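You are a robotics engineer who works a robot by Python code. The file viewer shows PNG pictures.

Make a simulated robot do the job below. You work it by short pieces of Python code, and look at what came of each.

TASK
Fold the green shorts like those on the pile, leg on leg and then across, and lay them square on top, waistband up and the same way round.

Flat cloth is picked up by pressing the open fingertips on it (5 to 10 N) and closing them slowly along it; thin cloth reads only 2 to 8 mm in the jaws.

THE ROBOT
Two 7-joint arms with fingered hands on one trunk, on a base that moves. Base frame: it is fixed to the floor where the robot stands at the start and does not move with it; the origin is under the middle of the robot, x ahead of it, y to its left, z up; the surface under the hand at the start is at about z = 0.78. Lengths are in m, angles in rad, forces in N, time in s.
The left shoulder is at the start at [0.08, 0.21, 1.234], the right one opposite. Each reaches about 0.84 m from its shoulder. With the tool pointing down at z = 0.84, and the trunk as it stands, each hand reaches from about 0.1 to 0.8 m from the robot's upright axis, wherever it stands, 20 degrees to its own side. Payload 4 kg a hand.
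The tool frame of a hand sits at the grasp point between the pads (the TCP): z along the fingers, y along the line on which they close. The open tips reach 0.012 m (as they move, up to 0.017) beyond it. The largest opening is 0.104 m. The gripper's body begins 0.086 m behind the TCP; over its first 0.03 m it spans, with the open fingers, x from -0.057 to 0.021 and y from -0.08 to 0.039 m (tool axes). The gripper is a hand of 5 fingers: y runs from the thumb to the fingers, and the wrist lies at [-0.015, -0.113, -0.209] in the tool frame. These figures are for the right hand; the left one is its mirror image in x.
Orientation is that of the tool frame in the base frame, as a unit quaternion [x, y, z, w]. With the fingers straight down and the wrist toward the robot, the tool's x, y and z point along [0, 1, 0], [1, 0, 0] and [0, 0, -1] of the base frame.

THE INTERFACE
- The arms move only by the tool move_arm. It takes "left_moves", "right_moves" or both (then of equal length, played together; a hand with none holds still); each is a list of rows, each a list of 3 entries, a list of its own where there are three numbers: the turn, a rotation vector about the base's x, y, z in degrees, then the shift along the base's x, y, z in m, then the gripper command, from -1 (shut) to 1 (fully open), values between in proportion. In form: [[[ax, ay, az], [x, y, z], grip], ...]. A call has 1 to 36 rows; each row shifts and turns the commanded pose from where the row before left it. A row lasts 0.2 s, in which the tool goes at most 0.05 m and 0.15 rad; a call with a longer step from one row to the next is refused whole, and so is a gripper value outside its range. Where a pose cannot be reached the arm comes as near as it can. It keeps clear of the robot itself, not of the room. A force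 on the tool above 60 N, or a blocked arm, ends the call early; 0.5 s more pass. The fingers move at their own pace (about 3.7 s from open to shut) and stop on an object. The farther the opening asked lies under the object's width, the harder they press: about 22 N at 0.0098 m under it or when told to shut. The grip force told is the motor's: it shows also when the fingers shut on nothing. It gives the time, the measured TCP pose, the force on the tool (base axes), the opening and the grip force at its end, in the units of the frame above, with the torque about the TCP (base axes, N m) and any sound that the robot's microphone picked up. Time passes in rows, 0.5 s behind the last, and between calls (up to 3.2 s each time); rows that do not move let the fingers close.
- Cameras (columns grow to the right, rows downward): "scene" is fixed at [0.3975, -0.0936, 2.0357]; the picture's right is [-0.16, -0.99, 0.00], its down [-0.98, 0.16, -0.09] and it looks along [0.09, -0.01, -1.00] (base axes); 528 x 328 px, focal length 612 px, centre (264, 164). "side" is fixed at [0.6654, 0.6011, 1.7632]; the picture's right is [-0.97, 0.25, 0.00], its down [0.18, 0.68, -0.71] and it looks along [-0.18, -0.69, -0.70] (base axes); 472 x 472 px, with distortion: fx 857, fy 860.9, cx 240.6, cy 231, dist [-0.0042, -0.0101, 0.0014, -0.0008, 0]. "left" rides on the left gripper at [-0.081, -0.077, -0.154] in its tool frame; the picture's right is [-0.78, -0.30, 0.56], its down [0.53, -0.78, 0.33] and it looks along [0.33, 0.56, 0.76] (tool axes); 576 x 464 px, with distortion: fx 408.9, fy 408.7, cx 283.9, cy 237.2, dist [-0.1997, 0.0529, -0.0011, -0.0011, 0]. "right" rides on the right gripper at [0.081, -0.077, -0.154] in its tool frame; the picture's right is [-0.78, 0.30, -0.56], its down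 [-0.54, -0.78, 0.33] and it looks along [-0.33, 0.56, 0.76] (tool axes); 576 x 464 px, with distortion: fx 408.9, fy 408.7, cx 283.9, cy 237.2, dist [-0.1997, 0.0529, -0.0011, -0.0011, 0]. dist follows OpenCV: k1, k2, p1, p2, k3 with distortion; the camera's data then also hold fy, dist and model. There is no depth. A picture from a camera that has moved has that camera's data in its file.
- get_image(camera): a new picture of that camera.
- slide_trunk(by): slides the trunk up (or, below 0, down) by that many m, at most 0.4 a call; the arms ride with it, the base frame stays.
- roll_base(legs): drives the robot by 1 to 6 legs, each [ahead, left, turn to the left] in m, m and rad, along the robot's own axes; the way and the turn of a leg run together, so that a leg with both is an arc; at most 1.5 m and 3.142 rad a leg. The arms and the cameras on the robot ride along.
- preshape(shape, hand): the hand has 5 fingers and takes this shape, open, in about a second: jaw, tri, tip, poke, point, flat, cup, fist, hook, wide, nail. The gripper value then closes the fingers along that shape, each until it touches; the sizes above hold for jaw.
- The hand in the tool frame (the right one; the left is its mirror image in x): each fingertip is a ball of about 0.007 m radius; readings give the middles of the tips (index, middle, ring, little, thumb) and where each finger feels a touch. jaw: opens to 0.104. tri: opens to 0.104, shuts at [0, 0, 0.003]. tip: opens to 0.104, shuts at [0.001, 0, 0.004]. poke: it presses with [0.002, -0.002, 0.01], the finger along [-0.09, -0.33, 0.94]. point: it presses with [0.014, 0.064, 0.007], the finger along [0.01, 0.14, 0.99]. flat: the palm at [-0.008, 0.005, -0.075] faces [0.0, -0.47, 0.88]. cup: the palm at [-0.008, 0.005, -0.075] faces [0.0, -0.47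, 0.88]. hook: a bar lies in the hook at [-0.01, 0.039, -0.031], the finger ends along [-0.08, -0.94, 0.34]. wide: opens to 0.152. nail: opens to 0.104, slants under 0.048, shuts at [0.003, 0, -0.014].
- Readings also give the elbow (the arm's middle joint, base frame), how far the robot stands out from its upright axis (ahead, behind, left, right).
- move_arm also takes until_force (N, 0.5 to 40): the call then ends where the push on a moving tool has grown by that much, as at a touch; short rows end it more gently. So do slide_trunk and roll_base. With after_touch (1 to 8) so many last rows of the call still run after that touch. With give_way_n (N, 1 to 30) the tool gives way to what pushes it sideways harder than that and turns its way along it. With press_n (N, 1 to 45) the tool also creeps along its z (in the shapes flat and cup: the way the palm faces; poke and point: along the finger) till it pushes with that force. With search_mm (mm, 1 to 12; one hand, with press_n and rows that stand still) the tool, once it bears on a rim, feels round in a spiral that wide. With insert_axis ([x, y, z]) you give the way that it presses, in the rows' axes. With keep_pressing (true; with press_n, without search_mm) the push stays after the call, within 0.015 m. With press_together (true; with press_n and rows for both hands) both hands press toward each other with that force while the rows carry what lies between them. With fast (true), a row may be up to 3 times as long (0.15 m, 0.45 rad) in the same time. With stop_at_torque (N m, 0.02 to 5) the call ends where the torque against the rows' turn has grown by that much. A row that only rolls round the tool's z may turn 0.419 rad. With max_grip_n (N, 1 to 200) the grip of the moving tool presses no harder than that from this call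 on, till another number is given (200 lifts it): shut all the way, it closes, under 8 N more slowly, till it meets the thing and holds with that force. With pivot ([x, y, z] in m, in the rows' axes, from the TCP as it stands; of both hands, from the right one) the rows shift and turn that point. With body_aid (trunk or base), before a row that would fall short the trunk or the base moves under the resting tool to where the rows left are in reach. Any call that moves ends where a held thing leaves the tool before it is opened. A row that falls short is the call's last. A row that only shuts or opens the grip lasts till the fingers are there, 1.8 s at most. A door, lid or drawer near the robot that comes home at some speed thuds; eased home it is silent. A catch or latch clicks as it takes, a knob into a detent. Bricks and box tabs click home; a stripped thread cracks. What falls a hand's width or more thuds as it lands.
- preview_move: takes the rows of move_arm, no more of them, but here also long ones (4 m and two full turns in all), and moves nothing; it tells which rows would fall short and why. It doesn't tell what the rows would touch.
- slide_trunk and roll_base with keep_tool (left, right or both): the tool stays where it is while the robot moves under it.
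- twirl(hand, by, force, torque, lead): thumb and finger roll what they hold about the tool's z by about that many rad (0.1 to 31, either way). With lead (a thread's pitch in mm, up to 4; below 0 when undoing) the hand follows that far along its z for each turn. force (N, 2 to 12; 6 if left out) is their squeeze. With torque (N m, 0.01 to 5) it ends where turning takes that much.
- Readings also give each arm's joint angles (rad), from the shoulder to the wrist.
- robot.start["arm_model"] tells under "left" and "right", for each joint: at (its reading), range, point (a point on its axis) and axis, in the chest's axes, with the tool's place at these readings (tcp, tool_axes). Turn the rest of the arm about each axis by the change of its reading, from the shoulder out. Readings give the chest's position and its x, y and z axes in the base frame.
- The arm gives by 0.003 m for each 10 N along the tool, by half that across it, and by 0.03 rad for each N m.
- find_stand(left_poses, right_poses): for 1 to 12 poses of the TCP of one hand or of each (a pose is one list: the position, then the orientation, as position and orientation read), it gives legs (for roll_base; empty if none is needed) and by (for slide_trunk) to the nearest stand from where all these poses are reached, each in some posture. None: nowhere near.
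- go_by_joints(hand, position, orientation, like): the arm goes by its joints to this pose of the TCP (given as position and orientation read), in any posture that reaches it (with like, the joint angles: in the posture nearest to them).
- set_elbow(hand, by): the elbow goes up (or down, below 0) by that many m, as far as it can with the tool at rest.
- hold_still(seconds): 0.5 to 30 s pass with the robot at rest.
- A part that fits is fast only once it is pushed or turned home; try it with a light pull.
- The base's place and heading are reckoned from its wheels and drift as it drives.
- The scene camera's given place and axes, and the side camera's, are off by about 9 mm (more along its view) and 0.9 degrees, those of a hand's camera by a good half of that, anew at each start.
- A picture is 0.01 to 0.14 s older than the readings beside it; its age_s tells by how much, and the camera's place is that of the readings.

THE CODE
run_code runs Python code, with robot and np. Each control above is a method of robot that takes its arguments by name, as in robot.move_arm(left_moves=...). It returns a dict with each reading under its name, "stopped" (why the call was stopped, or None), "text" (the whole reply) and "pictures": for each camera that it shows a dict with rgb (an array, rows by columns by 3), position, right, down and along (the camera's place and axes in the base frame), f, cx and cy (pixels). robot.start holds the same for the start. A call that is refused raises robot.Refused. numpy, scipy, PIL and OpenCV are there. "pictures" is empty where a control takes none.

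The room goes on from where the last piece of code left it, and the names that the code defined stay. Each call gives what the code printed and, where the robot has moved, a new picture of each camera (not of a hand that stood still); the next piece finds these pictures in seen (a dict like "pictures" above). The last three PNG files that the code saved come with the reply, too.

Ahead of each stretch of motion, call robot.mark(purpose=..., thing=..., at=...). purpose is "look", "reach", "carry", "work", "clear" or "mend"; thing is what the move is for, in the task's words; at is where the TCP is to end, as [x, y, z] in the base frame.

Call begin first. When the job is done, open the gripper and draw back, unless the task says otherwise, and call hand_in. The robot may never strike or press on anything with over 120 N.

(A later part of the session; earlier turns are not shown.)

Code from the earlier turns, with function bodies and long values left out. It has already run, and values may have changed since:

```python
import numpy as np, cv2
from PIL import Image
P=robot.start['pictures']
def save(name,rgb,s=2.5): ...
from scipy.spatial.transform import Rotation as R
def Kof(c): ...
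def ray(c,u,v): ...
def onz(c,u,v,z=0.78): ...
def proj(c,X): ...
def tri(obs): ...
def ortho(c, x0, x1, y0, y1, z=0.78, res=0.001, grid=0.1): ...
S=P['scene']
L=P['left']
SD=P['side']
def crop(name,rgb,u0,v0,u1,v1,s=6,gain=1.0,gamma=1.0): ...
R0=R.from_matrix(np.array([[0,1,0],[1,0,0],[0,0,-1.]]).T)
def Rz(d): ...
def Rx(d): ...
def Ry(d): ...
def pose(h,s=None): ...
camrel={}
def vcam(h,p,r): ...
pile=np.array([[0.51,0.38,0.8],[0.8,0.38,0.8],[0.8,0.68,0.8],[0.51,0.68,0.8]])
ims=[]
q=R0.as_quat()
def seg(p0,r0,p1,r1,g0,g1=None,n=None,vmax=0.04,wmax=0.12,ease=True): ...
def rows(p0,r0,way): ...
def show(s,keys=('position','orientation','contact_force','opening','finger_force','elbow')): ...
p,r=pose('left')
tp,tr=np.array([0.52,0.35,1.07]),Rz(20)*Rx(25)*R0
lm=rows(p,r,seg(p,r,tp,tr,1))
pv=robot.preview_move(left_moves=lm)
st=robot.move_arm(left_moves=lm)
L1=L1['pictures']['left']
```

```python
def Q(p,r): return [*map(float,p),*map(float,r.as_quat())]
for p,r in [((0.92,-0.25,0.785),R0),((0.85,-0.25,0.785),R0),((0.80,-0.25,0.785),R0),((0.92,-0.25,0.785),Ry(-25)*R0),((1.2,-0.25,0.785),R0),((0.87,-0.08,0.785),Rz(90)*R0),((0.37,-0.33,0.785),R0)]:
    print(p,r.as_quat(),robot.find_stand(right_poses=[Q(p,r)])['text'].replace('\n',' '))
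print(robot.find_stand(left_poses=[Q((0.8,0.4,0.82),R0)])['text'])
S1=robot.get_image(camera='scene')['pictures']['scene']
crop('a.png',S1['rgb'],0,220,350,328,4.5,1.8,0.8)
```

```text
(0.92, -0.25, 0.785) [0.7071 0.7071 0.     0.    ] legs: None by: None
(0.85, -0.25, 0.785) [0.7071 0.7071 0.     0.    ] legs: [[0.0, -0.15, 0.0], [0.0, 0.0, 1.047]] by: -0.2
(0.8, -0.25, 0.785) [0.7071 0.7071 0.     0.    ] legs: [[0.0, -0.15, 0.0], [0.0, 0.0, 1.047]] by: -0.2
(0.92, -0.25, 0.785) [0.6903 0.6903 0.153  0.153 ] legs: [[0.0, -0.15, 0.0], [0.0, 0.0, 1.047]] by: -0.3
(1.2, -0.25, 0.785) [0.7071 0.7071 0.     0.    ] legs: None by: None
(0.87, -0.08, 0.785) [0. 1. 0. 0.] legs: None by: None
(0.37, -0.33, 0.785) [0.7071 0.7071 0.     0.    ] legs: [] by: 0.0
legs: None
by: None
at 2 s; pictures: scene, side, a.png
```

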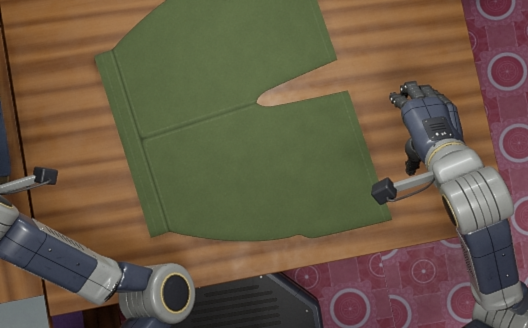

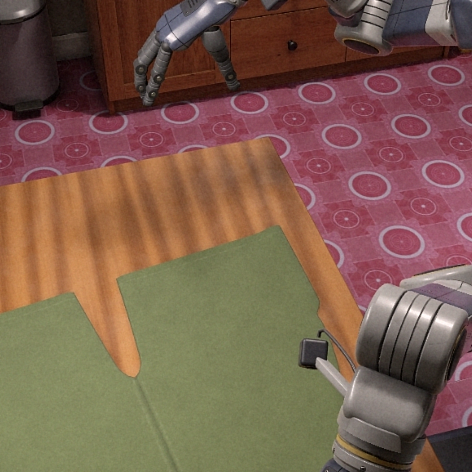

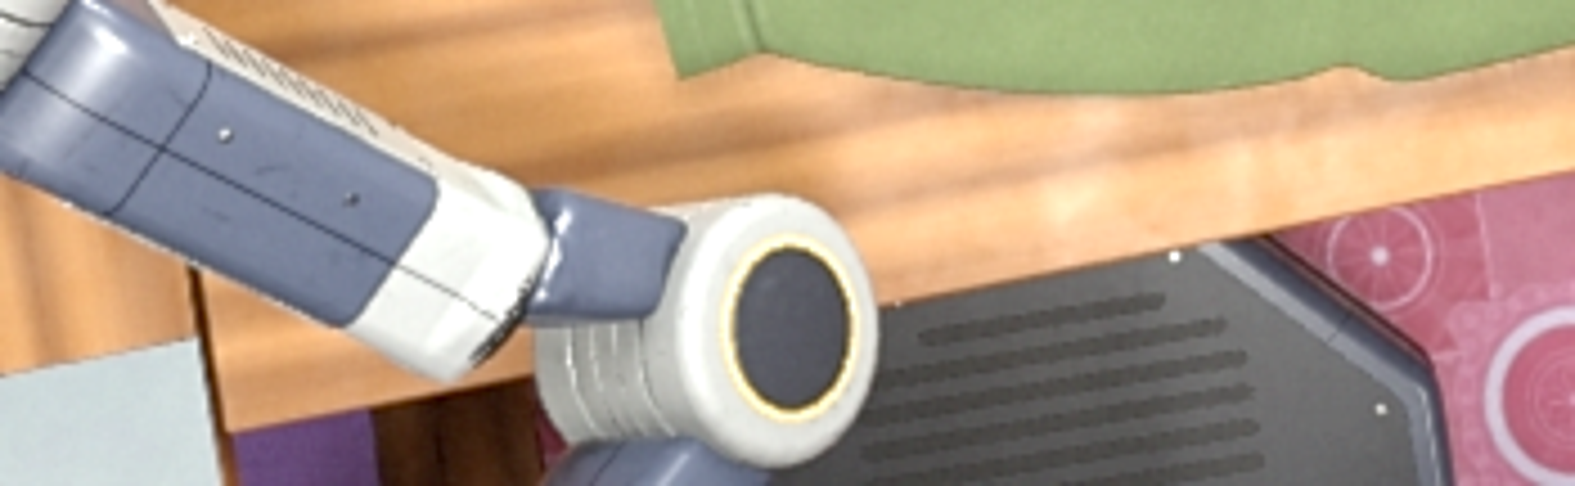

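```python
import time
t0=time.time()
for h,p,r in [('r',(0.72,-0.25,0.785),R0),('r',(0.75,-0.25,0.785),R0),('r',(0.77,-0.25,0.785),R0),('r',(0.79,-0.25,0.785),R0),
  ('l',(0.75,0.2,0.785),R0),('l',(0.78,0.2,0.785),R0),('l',(0.82,0.2,0.785),R0),('l',(0.9,-0.2,0.785),R0),('l',(0.55,0.6,0.82),R0),('l',(0.65,0.62,0.82),Rz(30)*R0),
  ('l',(0.3,1.0,0.9),Rz(90)*R0),('l',(0.0,1.0,0.9),Rz(90)*R0),('l',(-0.5,1.2,0.9),Rz(90)*R0),('l',(-1.0,1.2,0.9),Rz(90)*R0),('r',(0.9,-0.5,0.785),Rz(90)*R0),('r',(0.9,-0.25,0.785),Rz(90)*R0),('r',(0.8,0.38,0.82),Rz(60)*R0),('r',(0.8,0.38,0.82),Rz(90)*R0)]:
    a={('left_poses' if h=='l' else 'right_poses'):[Q(p,r)]}
    print(h,p,r.as_quat(),robot.find_stand(**a)['text'].replace('\n',' '))
print(time.time()-t0)
```

```text
r (0.72, -0.25, 0.785) [0.7071 0.7071 0.     0.    ] legs: [[0.0, 0.0, 0.262]] by: -0.2
r (0.75, -0.25, 0.785) [0.7071 0.7071 0.     0.    ] legs: [[0.0, 0.0, 0.524]] by: -0.2
r (0.77, -0.25, 0.785) [0.7071 0.7071 0.     0.    ] legs: [[0.0, -0.075, 0.0], [0.0, 0.0, 0.524]] by: -0.2
r (0.79, -0.25, 0.785) [0.7071 0.7071 0.     0.    ] legs: [[0.0, -0.075, 0.0], [0.0, 0.0, 1.047]] by: -0.2
l (0.75, 0.2, 0.785) [0.7071 0.7071 0.     0.    ] legs: [[0.0, 0.0, -0.524]] by: -0.2
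l (0.78, 0.2, 0.785) [0.7071 0.7071 0.     0.    ] legs: [[0.0, 0.0, -0.524]] by: -0.2
l (0.82, 0.2, 0.785) [0.7071 0.7071 0.     0.    ] legs: [[0.0, 0.0, -0.524]] by: -0.2
l (0.9, -0.2, 0.785) [0.7071 0.7071 0.     0.    ] legs: None by: None
l (0.55, 0.6, 0.82) [0.7071 0.7071 0.     0.    ] legs: [] by: -0.2
l (0.65, 0.62, 0.82) [0.5   0.866 0.    0.   ] legs: None by: None
l (0.3, 1.0, 0.9) [0. 1. 0. 0.] legs: None by: None
l (0.0, 1.0, 0.9) [0. 1. 0. 0.] legs: None by: None
l (-0.5, 1.2, 0.9) [0. 1. 0. 0.] legs: None by: None
l (-1.0, 1.2, 0.9) [0. 1. 0. 0.] legs: None by: None
r (0.9, -0.5, 0.785) [0. 1. 0. 0.] legs: [[0.6, -0.9, 0.0], [0.0, 0.0, 0.524]] by: -0.1
r (0.9, -0.25, 0.785) [0. 1. 0. 0.] legs: None by: None
r (0.8, 0.38, 0.82) [0.2588 0.9659 0.     0.    ] legs: None by: None
r (0.8, 0.38, 0.82) [0. 1. 0. 0.] legs: None by: None
3.5676746368408203
at 2 s; pictures: scene, side
```

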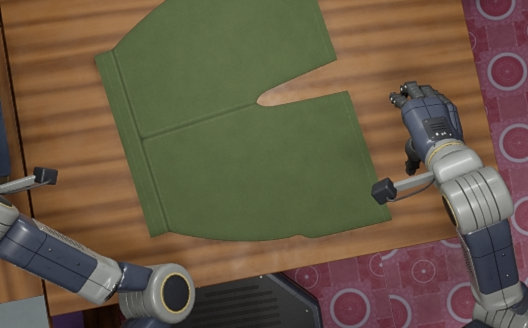

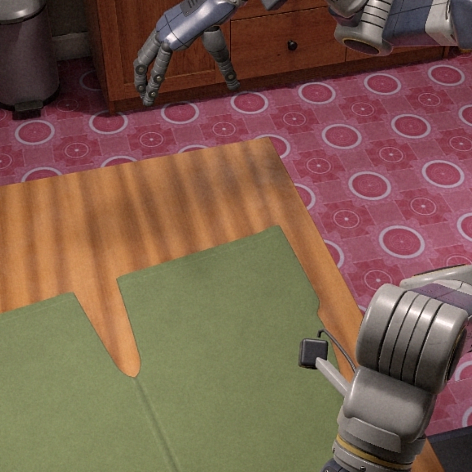

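```python
from scipy.optimize import least_squares
AM=robot.start['arm_model']
def rotm(a,t):
    a=np.array(a)/np.linalg.norm(a); K=np.array([[0,-a[2],a[1]],[a[2],0,-a[0]],[-a[1],a[0],0]])
    return np.eye(3)+np.sin(t)*K+(1-np.cos(t))*K@K
def fk(h,q):
    m=AM[h]; Rm=np.eye(3); t=np.zeros(3); pts=[]
    for i in range(7):
        p=np.array(m['point'][i]); pts.append(Rm@p+t)
        Ri=rotm(m['axis'][i],q[i]-m['at'][i]); t=t+Rm@(p-Ri@p); Rm=Rm@Ri
    return Rm@np.array(m['tcp'])+t, Rm@np.array(m['tool_axes']).T, np.array(pts)
def ik(h,p,r,base=(0,0,0),cz=1.2336,q0=None,margin=0.08,reg=0.002):
    m=AM[h]; Rb=rotm([0,0,1],np.radians(base[2])); c=np.array([base[0],base[1],cz])
    pl=Rb.T@(np.array(p)-c); rl=Rb.T@r.as_matrix()
    rg=np.array(m['range']); lo=rg[:,0]+margin; hi=rg[:,1]-margin; lo[3]=0.25
    q0=np.clip(np.array(m['at'] if q0 is None else q0),lo+1e-4,hi-1e-4)
    def f(q):
        a,b,_=fk(h,q); return np.r_[a-pl,0.2*R.from_matrix(b@rl.T).as_rotvec(),reg*(q-q0)]
    s=least_squares(f,q0,bounds=(lo,hi),max_nfev=60)
    a,b,pts=fk(h,s.x)
    return s.x,np.linalg.norm(s.fun[:3]),np.linalg.norm(s.fun[3:6])/0.2,(Rb@pts.T).T+c
print(fk('left',st['left_joint angles'])[0]+np.array(st['chest position']),st['left_position'],st['chest position'])
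for h in ('left','right'):
    pts=np.array(AM[h]['point']); print(np.linalg.norm(pts[3]-pts[1]),np.linalg.norm(pts[5]-pts[3]),np.linalg.norm(np.array(AM[h]['tcp'])-pts[5]))
    print(np.array(AM[h]['tool_axes'])@(pts[5]-np.array(AM[h]['tcp'])),np.array(AM[h]['tool_axes'])@(pts[6]-np.array(AM[h]['tcp'])))
print(st['text'])
def avg(cam,n=6):
    ps=[robot.get_image(camera=cam)['pictures'][cam] for _ in range(n)]
    c=dict(ps[0]); c['rgb']=np.mean([np.asarray(p['rgb'],float) for p in ps],0).round().astype(np.uint8); return c
S1=avg('scene'); SD1=avg('side'); L1=avg('left'); R1=avg('right')
crop('a.png',L1['rgb'],290,40,540,360,4.5,1.9,0.9)
crop('b.png',R1['rgb'],0,0,400,464,2.8,1.0)
```

```text
[0.5174 0.352  1.0717] [0.5194, 0.3505, 1.07] [0.0032, -0.0012, 1.2339]
0.30069695708470345 0.3006878281540508 0.23849228499052122
[ 0.015  -0.1135 -0.2092] [ 0.015  -0.0713 -0.1533]
0.3006985866278722 0.30069684068842495 0.23852247273579905
[-0.015  -0.1135 -0.2093] [-0.015  -0.0714 -0.1534]
t: 2.5
left_position: [0.5194, 0.3505, 1.07]
left_orientation: [0.561, 0.799, 0.124, -0.176]
left_contact_force: [1.6, 1.7, 0.0]
left_moment: [-0.17, 0.11, 0.01]
left_opening: 0.1037
left_finger_force: 0.1
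left_shape: jaw
left_fingertips: [[-0.0059, 0.058, 0.0026], [0.0116, 0.0594, 0.0045], [0.0285, 0.061, -0.0008], [0.0425, 0.0573, -0.0195], [-0.0002, -0.0585, 0.0018]]
left_joint angles: [-0.515, 1.018, 0.843, 1.735, -1.028, -1.51, -0.6]
left_elbow: [0.289, 0.075, 1.065]
right_position: [0.481, -0.3463, 1.0984]
right_orientation: [0.707, 0.707, 0.001, -0.002]
right_contact_force: [0.2, 0.2, -0.4]
right_moment: [0.03, 0.01, -0.02]
right_opening: 0.1037
right_finger_force: 0.1
right_shape: jaw
right_fingertips: [[0.0063, 0.0581, 0.0031], [-0.0109, 0.0593, 0.0043], [-0.0274, 0.0594, -0.0004], [-0.043, 0.0576, -0.0189], [0.0005, -0.0597, 0.0021]]
right_joint angles: [1.15, 1.143, -0.852, 1.845, 1.002, -1.717, 0.288]
right_elbow: [0.175, -0.46, 1.098]
left joints allow a turn about the tool's z of: [2.618, -2.269]
trunk travel left (down, up): [-0.609, 0.231]
robot x, y, heading: [0.0036, 0.004, 0.003]
stands out: [0.6, 0.27, 0.41, 0.53]
chest position: [0.0032, -0.0012, 1.2339]
chest axes: [[1.0, 0.0, -0.0026], [0.0, 1.0, 0.001], [0.0026, -0.001, 1.0]]
at 2 s; pictures: a.png, b.png
```

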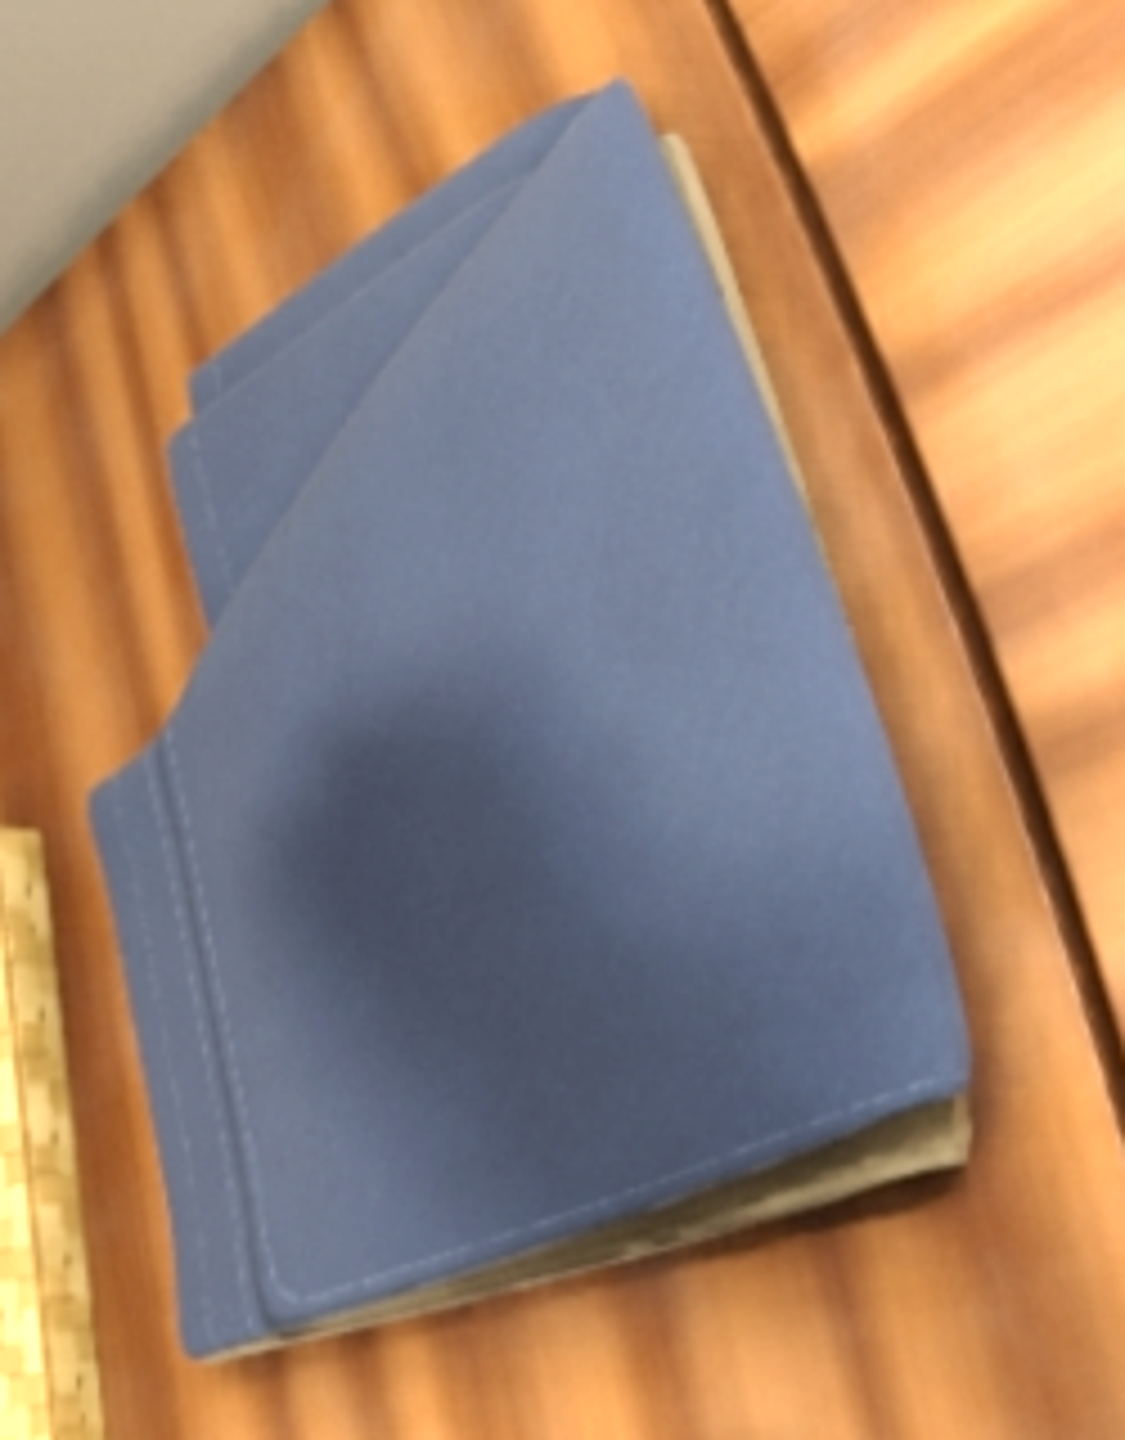

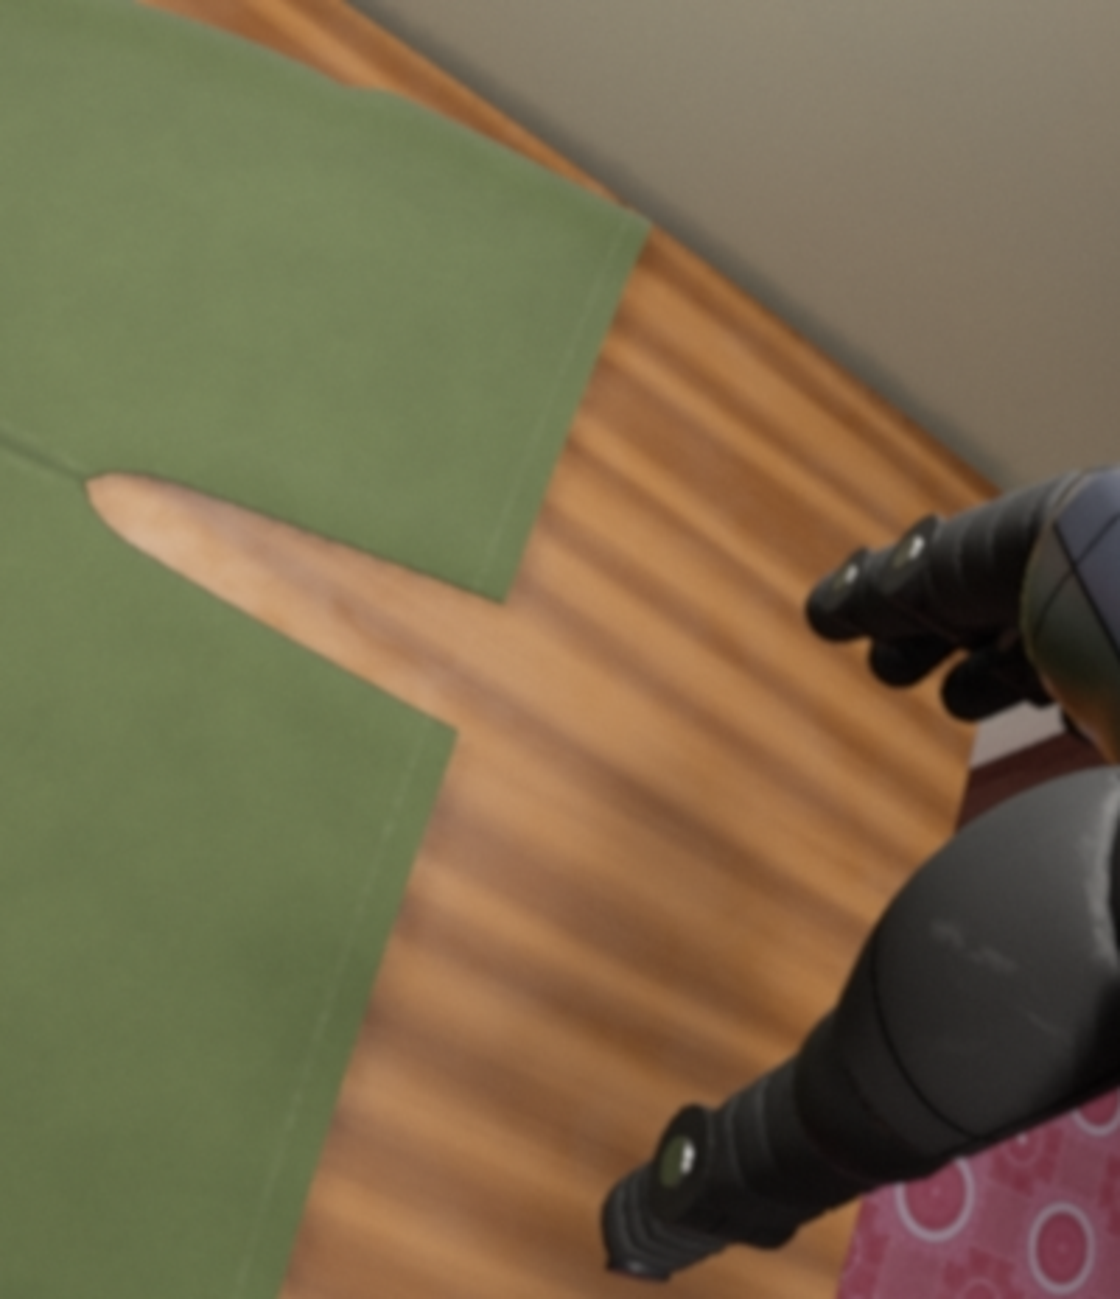

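```python
def sheet(items,name,w=14,s=8,cols=6,gain=1.3):
    tiles=[]
    for lab,c,u,v in items:
        M=np.array([[1/s,0,u-w+0.0],[0,1/s,v-w+0.0]])
        t=cv2.warpAffine(np.asarray(c['rgb']).astype(np.uint8),M,(2*w*s,2*w*s),flags=cv2.INTER_CUBIC|cv2.WARP_INVERSE_MAP)
        t=np.clip(t.astype(float)*gain,0,255).astype(np.uint8)
        cv2.drawMarker(t,(w*s,w*s),(255,0,0),cv2.MARKER_CROSS,10,1); cv2.putText(t,lab,(2,12),0,0.45,(255,255,255),1); tiles.append(t)
    while len(tiles)%cols: tiles.append(np.zeros_like(tiles[0]))
    Image.fromarray(np.vstack([np.hstack(tiles[i:i+cols]) for i in range(0,len(tiles),cols)])).save(name)
CAM={'S':S1,'SD':SD1,'L':L,'L1':L1,'R':R1}
obs=[('wFar','S',94.5,57),('wFar','L',305,167),('wNear','S',150.5,237),('wNear','L',508,441),('wMid','S',142,138),('wMid','L',418.5,249.5),
('wFarS','S',112,50),('wFarS','L',327,147.5),('wNearS','S',168.5,231),('wNearS','L',543,415),
('crotch','S',256,100.5),('crotch','R',30,172.5),('crotch','SD',135,376.5),
('hFI','S',336.5,59.5),('hFI','R',180,215),('hFI','SD',73.5,292),('hNI','S',347.5,90),('hNI','R',163,260.5),('hNI','SD',116.5,277.5),
('hNO','S',391.5,219),('hNO','SD',278.5,224.5),('hFO','R',232,80.5),
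('pWN','L',111,458),('pWN','L1',333,341.5),('pWNs','L',123,448),('pWNs','L1',350,335),('pKF','L',198,249.5),('pKF','L1',440,69.5),('pKN','S',8.5,182.5),('pKN','L1',504.5,299),('pBN','S',9.5,175),('pBN','L1',505,281)]
sheet([(a+' '+b,CAM[b],u,v) for a,b,u,v in obs],'a.png',cols=8)
```

```text
at 2 s; pictures: a.png
```

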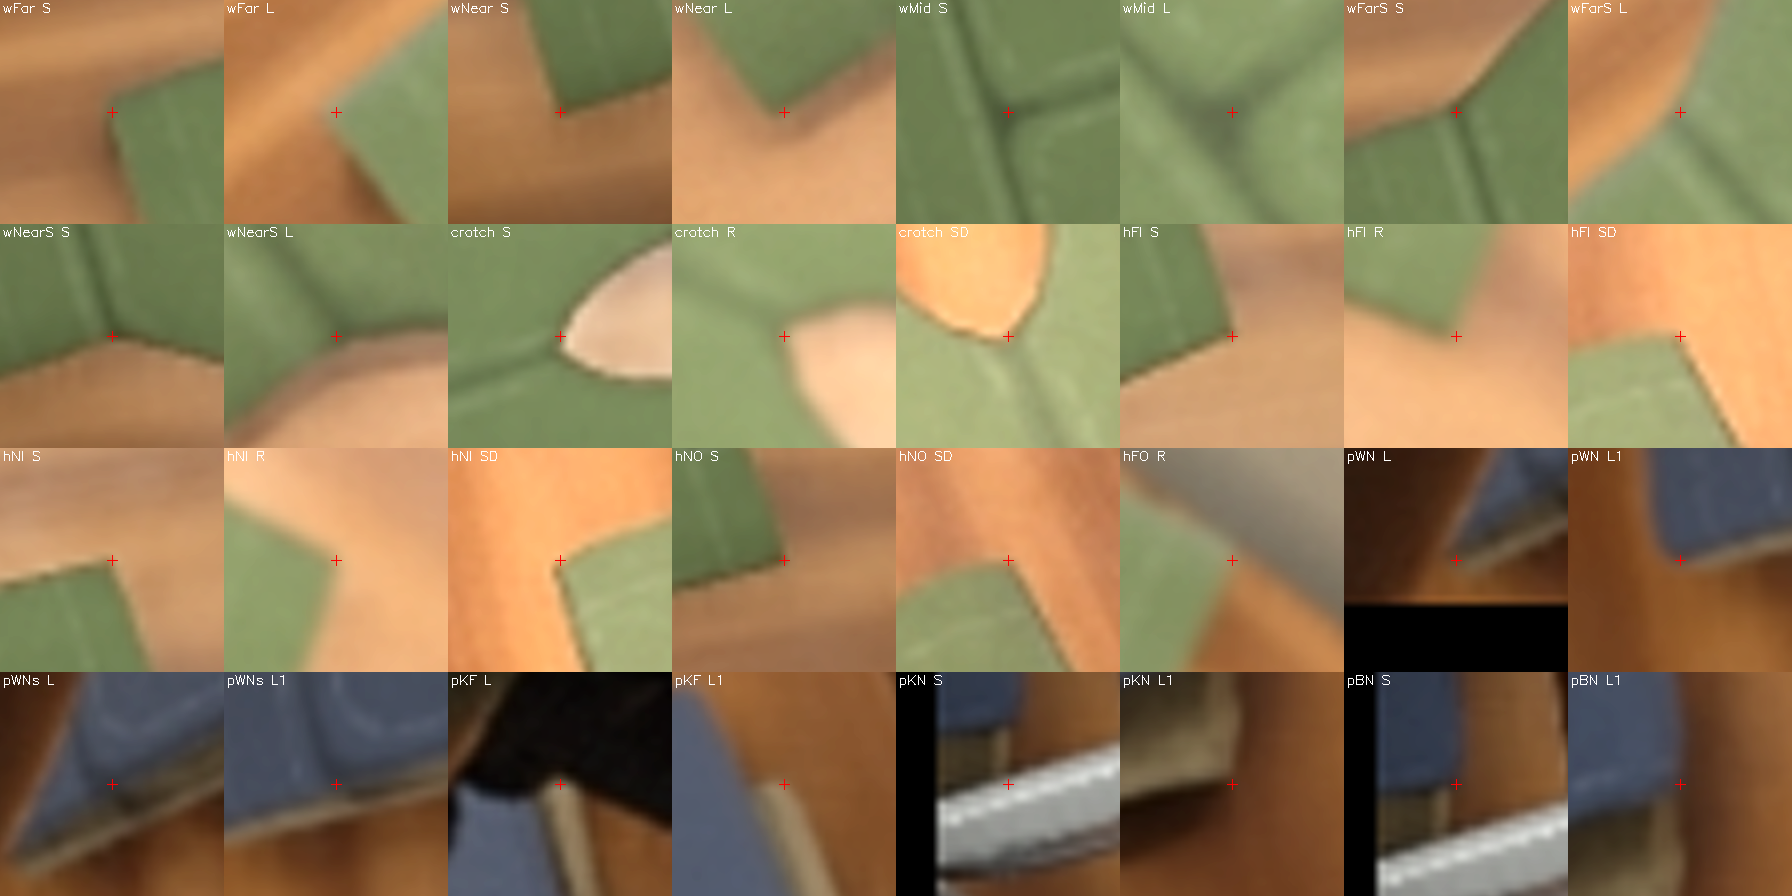

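```python
def tips(h,s):
    p,r=pose(h,s); return p+r.apply(np.array(s[h+'_fingertips']))
items=[]
s0=robot.start
for lab,c,h,idx in [('L',L,'left',(0,1,2,4)),('R',R1,'right',(0,1,2,4)),('SD',SD,'right',(0,1,2,4)),('SD',SD,'left',(0,1,2,3)),('S',S,'right',(0,4)),('S',S,'left',(0,4))]:
    uv=proj(c,tips(h,s0))
    for i in idx: items.append((f'{lab} {h[0]}{i} {uv[i][0]:.0f},{uv[i][1]:.0f}',c,*uv[i]))
sheet(items,'a.png',w=25,s=5,cols=7,gain=2.0)
```

```text
at 2 s; pictures: a.png
```

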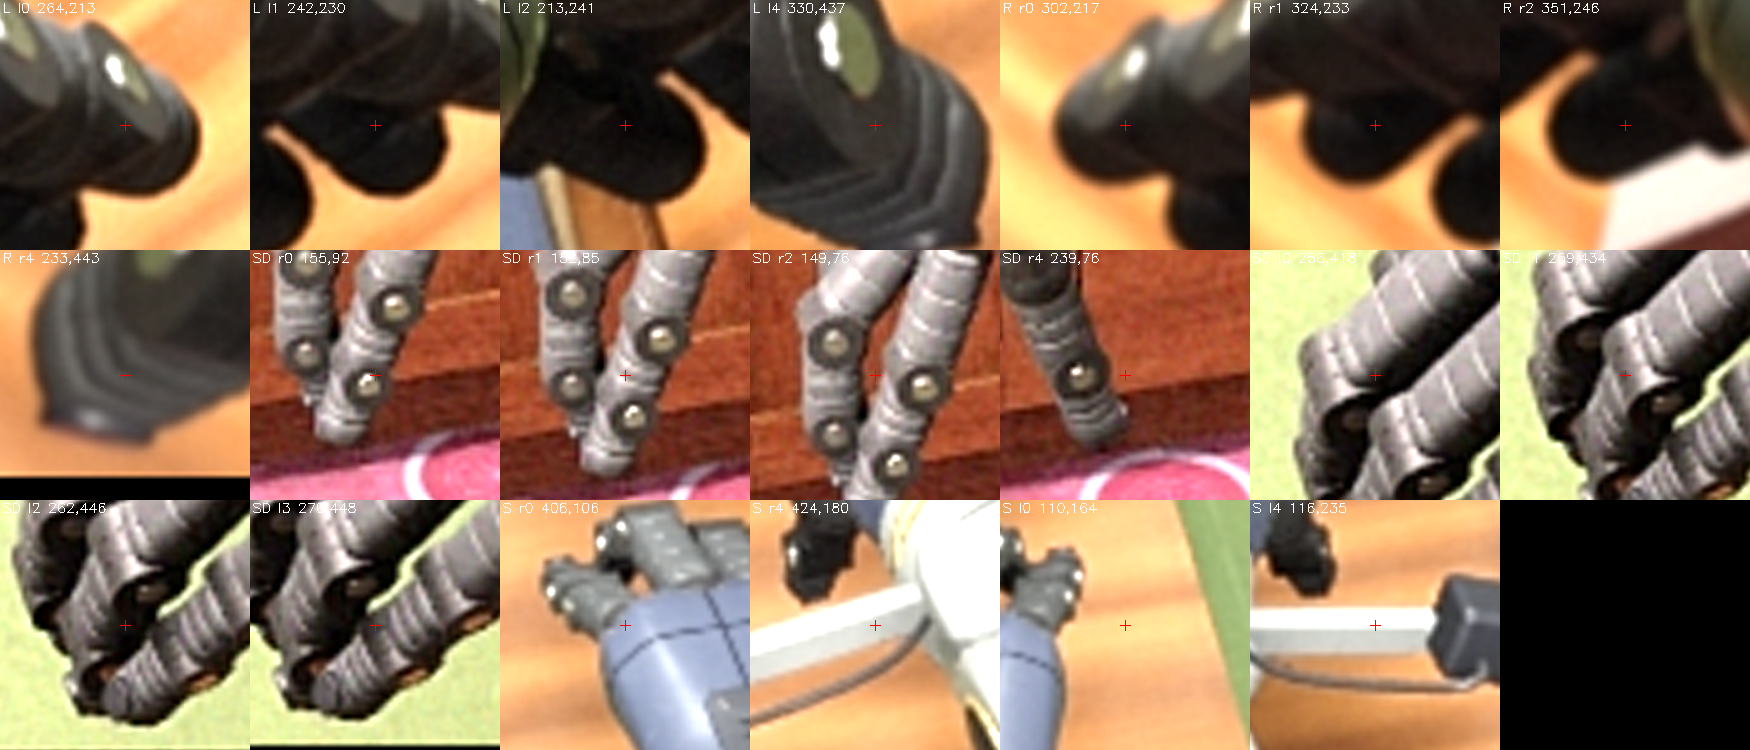

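```python
def corr(c,x):
    # x: 3 shift + 3 turn in the camera's own axes
    B=np.array([c['right'],c['down'],c['along']],float).T
    B2=B@R.from_rotvec(x[3:]).as_matrix(); d=dict(c)
    d['position']=np.array(c['position'])+B@x[:3]; d['right'],d['down'],d['along']=B2.T
    return d
CAM={'S':(S1,'scene'),'SD':(SD1,'side'),'L':(L,'left'),'L1':(L1,'left'),'R':(R1,'right')}
obs=[('wFar','S',94,56),('wFar','L',304.3,167),('wNear','S',150.5,237),('wNear','L',507.3,441.7),('wMid','S',141.7,138.7),('wMid','L',418.3,250),
('wFarS','S',112,49.5),('wFarS','L',325.5,148),('wNearS','S',168.5,231),('wNearS','L',543.5,415.7),
('crotch','S',256,101.5),('crotch','R',30.3,172),('crotch','SD',135,377.2),
('hFI','S',336.5,59.7),('hFI','R',179.3,215.3),('hFI','SD',73,291.7),('hNI','S',347.5,90.3),('hNI','R',163.7,260.7),('hNI','SD',116,277.8),
('hNO','S',391.5,219.2),('hNO','SD',278.5,224.6),('hFO','R',232.5,81),
('pWN','L',110.3,457),('pWN','L1',332.5,341.5),('pWNs','L',123.5,449),('pWNs','L1',350,335),('pKF','L',197.5,249),('pKF','L1',438,69.5),('pKN','S',7.5,182.5),('pKN','L1',504.5,298),('pBN','S',9.5,175),('pBN','L1',504.5,281)]
flat={'wFar','wNear','wMid','wFarS','wNearS','crotch','hFI','hNI','hNO','hFO'}
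known=[]
for cam,h,i,du,dv,w in [('L','left',0,3.4,2.4,1.2),('L','left',1,2.6,2.8,1.2),('L','left',2,4.6,4,1.2),('R','right',0,-2.4,.4,1.2),('R','right',1,-2.8,.4,1.2),('R','right',2,-4,0,1.2),
   ('SD','right',0,-7.4,9.4,1),('SD','right',4,-5,9.4,1),('SD','left',3,-9,13,1.5),('S','right',0,-12,-9,1.5),('S','right',4,-13.4,-9.6,1.2),('S','left',0,-12.6,-10.6,1.5),('S','left',4,-12.6,-11,1.2)]:
    X=tips(h,s0)[i]; uv=proj(CAM[cam][0],X)[0]+[du,dv]; known.append((cam,X,uv,w))
cams=['scene','side','left','right']
def BA(zt0=0.783,zs=0.008):
    names=sorted({o[0] for o in obs})
    X0=np.array([onz(CAM[[o for o in obs if o[0]==n][0][1]][0],*[o for o in obs if o[0]==n][0][2:],0.79) for n in names])
    def f(x):
        cc={k:corr(c,x[6*cams.index(n):6*cams.index(n)+6]) for k,(c,n) in CAM.items()}
        zt=x[24]; X=x[25:].reshape(-1,3); r=[]
        for n,k,u,v in obs: r+=list((proj(cc[k],X[names.index(n)])[0]-[u,v])/(0.6 if n in flat else 1.0))
        for k,Xk,uv,w in known: r+=list((proj(cc[k],Xk)[0]-uv)/w)
        for n in names:
            if n in flat: r.append((X[names.index(n),2]-zt)/0.002)
            else: r.append((X[names.index(n),2]-0.8)/0.05)
        for i,n in enumerate(cams):
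            s=1 if i<2 else 0.55
            r+=list(x[6*i:6*i+3]/(0.006*s))+list(x[6*i+3:6*i+6]/(0.011*s))
        r.append((zt-zt0)/zs)
        return np.array(r)
    s=least_squares(f,np.r_[np.zeros(24),zt0,X0.ravel()])
    global CORR,PT
    CORR={n:s.x[6*i:6*i+6] for i,n in enumerate(cams)}; PT=dict(zip(names,s.x[25:].reshape(-1,3)))
    print('cost',s.cost,len(s.fun)-len(s.x),'zt',s.x[24]); 
    for n in cams: print(n,CORR[n])
    for n in names: print(n,PT[n])
BA()
def cal(c,n): return corr(c,CORR[n])
ims=[ortho(cal(c,n),0.1,1.0,-0.65,0.75,z=0.783,res=0.0015) for c,n in (CAM['S'],CAM['L1'],CAM['R'],CAM['SD'])]
Image.fromarray(np.vstack([np.hstack(ims[:2]),np.hstack(ims[2:])])).save('o.png')
```

```text
cost 118.99967980168321 60 zt 0.7868324303553951
scene [ 0.0078 -0.0003 -0.0073 -0.017   0.0108 -0.0034]
side [ 0.0021 -0.0077  0.0023  0.0043  0.006   0.0008]
left [ 0.0014 -0.0012  0.0033  0.0016 -0.0149  0.0209]
right [ 0.0025  0.0013 -0.0057  0.0069 -0.0064  0.0028]
crotch [ 0.6179 -0.134   0.7856]
hFI [ 0.681  -0.3142  0.7857]
hFO [ 0.9579 -0.2726  0.7868]
hNI [ 0.6133 -0.3257  0.7861]
hNO [ 0.3362 -0.3711  0.789 ]
pBN [0.5421 0.3798 0.8084]
pKF [0.8015 0.3976 0.7753]
pKN [0.5276 0.3869 0.8034]
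pWN [0.526  0.6175 0.8288]
pWNs [0.5291 0.5849 0.8263]
wFar [0.7666 0.1821 0.7893]
wFarS [0.7735 0.1445 0.7869]
wMid [0.5784 0.111  0.7863]
wNear [0.377  0.1239 0.7866]
wNearS [0.3832 0.0865 0.7861]
code2:34: RuntimeWarning: overflow encountered in cast
  im=cv2.remap(np.asarray(c['rgb']).astype(np.uint8),u.reshape(XX.shape).astype(np.float32),v.reshape(XX.shape).astype(np.float32),cv2.INTER_CUBIC)
at 2 s; pictures: o.png
```

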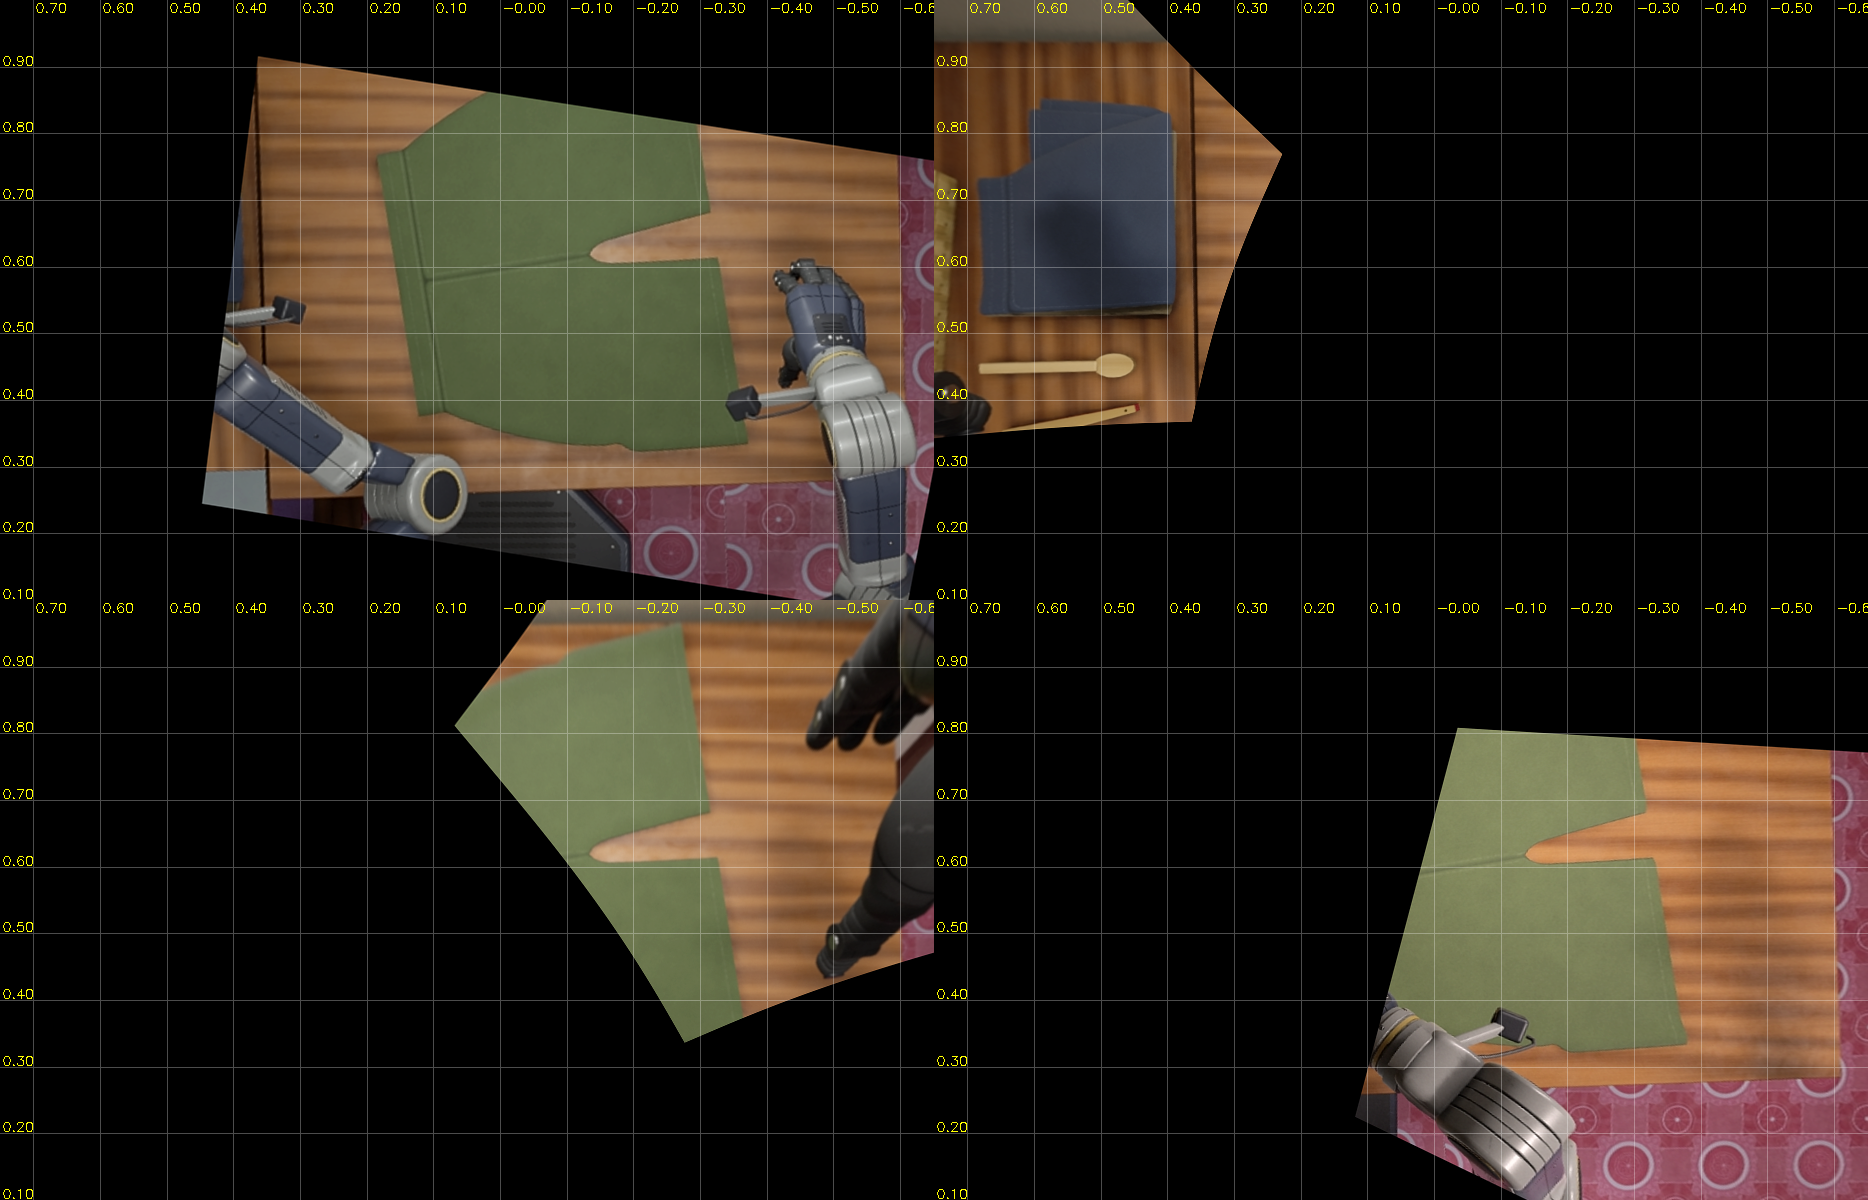

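```python
obs=[o for o in obs if o[0] not in ('pKF','pKN')]
BA()
for n in ('pWN','pWNs','pBN'):
    print(n,tri([(cal(*CAM[k]),u,v) for m,k,u,v in obs if m==n]))
ims=[ortho(cal(L,'left'),0.35,0.9,0.25,0.8,z=z,res=0.001) for z in (0.785,0.815)]+[ortho(cal(L1,'left'),0.35,0.9,0.25,0.8,z=z,res=0.001) for z in (0.785,0.815)]
ims=[np.clip(i*1.5,0,255).astype(np.uint8) for i in ims]
Image.fromarray(np.vstack([np.hstack(ims[:2]),np.hstack(ims[2:])])).save('o.png')
```

```text
cost 17.74615281835363 56 zt 0.7866508911479155
scene [ 0.0037  0.0024 -0.0046 -0.0143  0.0163 -0.0075]
side [ 0.0047 -0.0053  0.0044  0.0067  0.0032  0.0023]
left [-0.0014 -0.0029  0.0017 -0.0055 -0.003  -0.0005]
right [ 0.0018  0.0012 -0.0044  0.0063 -0.0024  0.0011]
crotch [ 0.6184 -0.1361  0.785 ]
hFI [ 0.6818 -0.3161  0.7856]
hFO [ 0.9584 -0.2746  0.7867]
hNI [ 0.6141 -0.3276  0.7861]
hNO [ 0.3373 -0.374   0.7882]
pBN [0.5438 0.3766 0.8038]
pWN [0.5248 0.6454 0.7981]
pWNs [0.5285 0.6095 0.7969]
wFar [0.7645 0.1807 0.7886]
wFarS [0.772  0.1432 0.7867]
wMid [0.5778 0.1072 0.7865]
wNear [0.3756 0.1174 0.7868]
wNearS [0.3823 0.0799 0.7867]
pWN (array([0.5249, 0.6455, 0.798 ]), [0.0013161586829457182, 0.0013161586829457121])
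pWNs (array([0.5286, 0.6098, 0.7966]), [0.0006342698745508399, 0.0006342698745508399])
pBN (array([0.5432, 0.376 , 0.8052]), [0.0006516280973603073, 0.000651628097360305])
at 2 s; pictures: o.png
```

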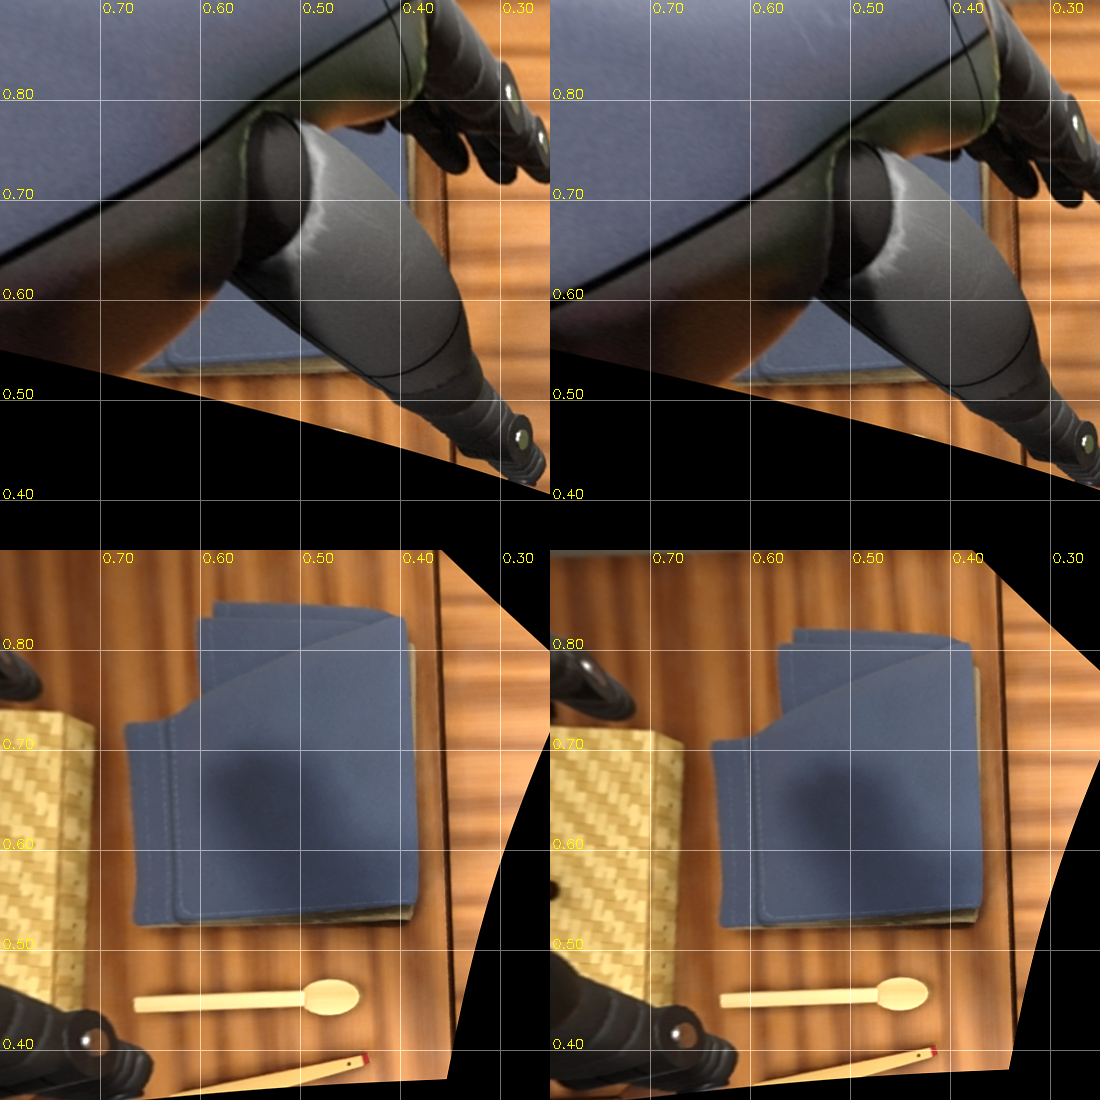

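```python
def G(o): return float(np.clip(2*o/0.104-1,-1,1))
def bez(ps,r0,r1,g0,g1,n):
    ps=np.array(ps,float); from math import comb
    t=np.linspace(0,1,n+1)[1:]; s=0.5*t+0.5*(3*t**2-2*t**3); k=len(ps)-1
    rv=(r1*r0.inv()).as_rotvec()
    return [(sum(comb(k,i)*a**i*(1-a)**(k-i)*ps[i] for i in range(k+1)),R.from_rotvec(rv*a)*r0,g0+(g1-g0)*b) for a,b in zip(s,t)]
def chk(m): 
    return max(np.linalg.norm(x[1]) for x in m).round(4), np.radians(max(np.linalg.norm(x[0]) for x in m)).round(3)
pL,rL=pose('left'); pR,rR=pose('right')
gL=np.array([0.420,0.096,0.825]); gR=np.array([0.375,-0.333,0.825]); rg=Rz(9)*R0
n=14
lm=rows(pL,rL,bez([pL,[0.44,0.12,0.97],gL],rL,rg,1,G(0.055),n))
rm=rows(pR,rR,bez([pR,[0.385,-0.335,0.97],gR],rR,rg,1,G(0.055),n))
print(chk(lm),chk(rm))
print(robot.preview_move(left_moves=lm,right_moves=rm)['text'])
for h,p in (('left',gL),('right',gR)):
    q,e,er,pts=ik(h,p,rg,q0=st[h+'_joint angles']); print(h,q,e,er,pts[3])
```

```text
(np.float64(0.0354), np.float64(0.042)) (np.float64(0.0262), np.float64(0.014))
every row is in reach
left fingertips at the last pose, as now bent (base frame): [[0.478, 0.1, 0.823], [0.476, 0.117, 0.822], [0.474, 0.134, 0.826], [0.469, 0.148, 0.845], [0.361, 0.087, 0.823]]
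right fingertips at the last pose, as now bent (base frame): [[0.43, -0.317, 0.823], [0.433, -0.333, 0.822], [0.436, -0.35, 0.826], [0.436, -0.365, 0.845], [0.315, -0.341, 0.824]]
left [-0.8925 -0.0245  0.4063  1.8642 -0.3731 -1.3215  0.6412] 3.7522476871056536e-05 0.00026337478917060487 [0.0555 0.2263 0.934 ]
right [ 1.2701 -0.0775 -0.542   1.9004  0.4541 -1.4179 -0.868 ] 4.317292772951129e-05 0.0002950350120326323 [ 0.0561 -0.1732  0.9363]
at 2 s; pictures: scene, side
```

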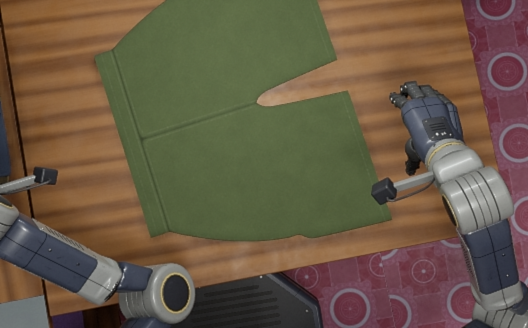

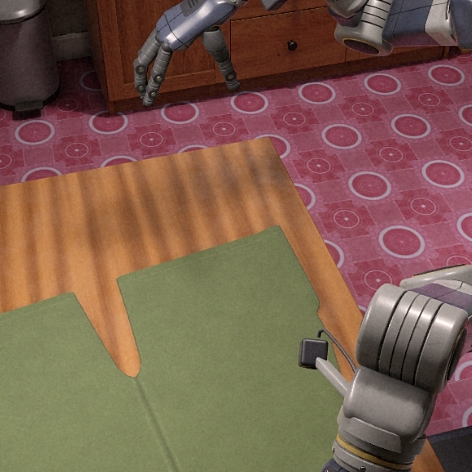

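```python
robot.mark(purpose='reach',thing='near waist and hem corners of the green shorts',at=[0.375,-0.333,0.80])
st=robot.move_arm(left_moves=lm,right_moves=rm); print(st['text'])
def snap(n=4):
    global C
    C={k:cal(avg(k,n),k) for k in ('scene','side','left','right')}
    return C
snap(); C_a=C
def overlay(c,pts,col=(255,0,0)):
    im=np.array(c['rgb']).astype(np.uint8).copy(); im=cv2.resize(im,None,fx=2,fy=2,interpolation=cv2.INTER_CUBIC)
    for u,v in proj(c,pts): 
        if abs(u)<2000 and abs(v)<2000: cv2.circle(im,(int(2*u+0.5),int(2*v+0.5)),4,col,-1)
    return im
def drop(X,z=0.786): X=np.array(X); X[:,2]=z; return X
Image.fromarray(np.hstack([overlay(C[h],np.vstack([drop(tips(h,st)),PT['wNear'],PT['hNO']])) for h in ('left','right')])).save('a.png')
```

```text
t: 6.4
left_position: [0.4197, 0.0963, 0.8255]
left_orientation: [0.648, 0.762, 0.0, -0.002]
left_contact_force: [0.6, 2.1, -0.2]
left_moment: [-0.12, 0.01, -0.2]
left_opening: 0.0551
left_finger_force: 0.0
left_shape: jaw
left_fingertips: [[-0.0056, 0.0345, 0.0039], [0.0112, 0.0353, 0.004], [0.026, 0.0354, -0.0004], [0.0425, 0.0365, -0.012], [0.0003, -0.0352, 0.0038]]
left_joint angles: [-1.539, -0.065, 1.018, 1.88, -0.353, -1.346, 0.688]
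left_elbow: [0.062, 0.239, 0.935]
right_position: [0.3734, -0.3323, 0.8266]
right_orientation: [0.65, 0.76, 0.002, 0.0]
right_contact_force: [0.4, 0.1, -0.6]
right_moment: [0.16, 0.07, 0.03]
right_opening: 0.0551
right_finger_force: 0.1
right_shape: jaw
right_fingertips: [[0.006, 0.0344, 0.0037], [-0.0112, 0.0351, 0.0039], [-0.0276, 0.0355, 0.0004], [-0.043, 0.0376, -0.0119], [0.0006, -0.0353, 0.0029]]
right_joint angles: [1.73, -0.15, -0.929, 1.925, 0.412, -1.459, -0.951]
right_elbow: [0.073, -0.151, 0.939]
left joints allow a turn about the tool's z of: [0.873, -3.142]
right joints allow a turn about the tool's z of: [1.571, -3.491]
trunk travel left (down, up): [-0.609, 0.231]
robot x, y, heading: [0.0036, 0.004, 0.003]
stands out: [0.49, 0.27, 0.3, 0.42]
chest position: [0.0017, -0.0005, 1.2337]
chest axes: [[1.0, 0.0, -0.0014], [0.0, 1.0, 0.0004], [0.0014, -0.0004, 1.0]]
at 6 s; pictures: scene, right, left, side
```

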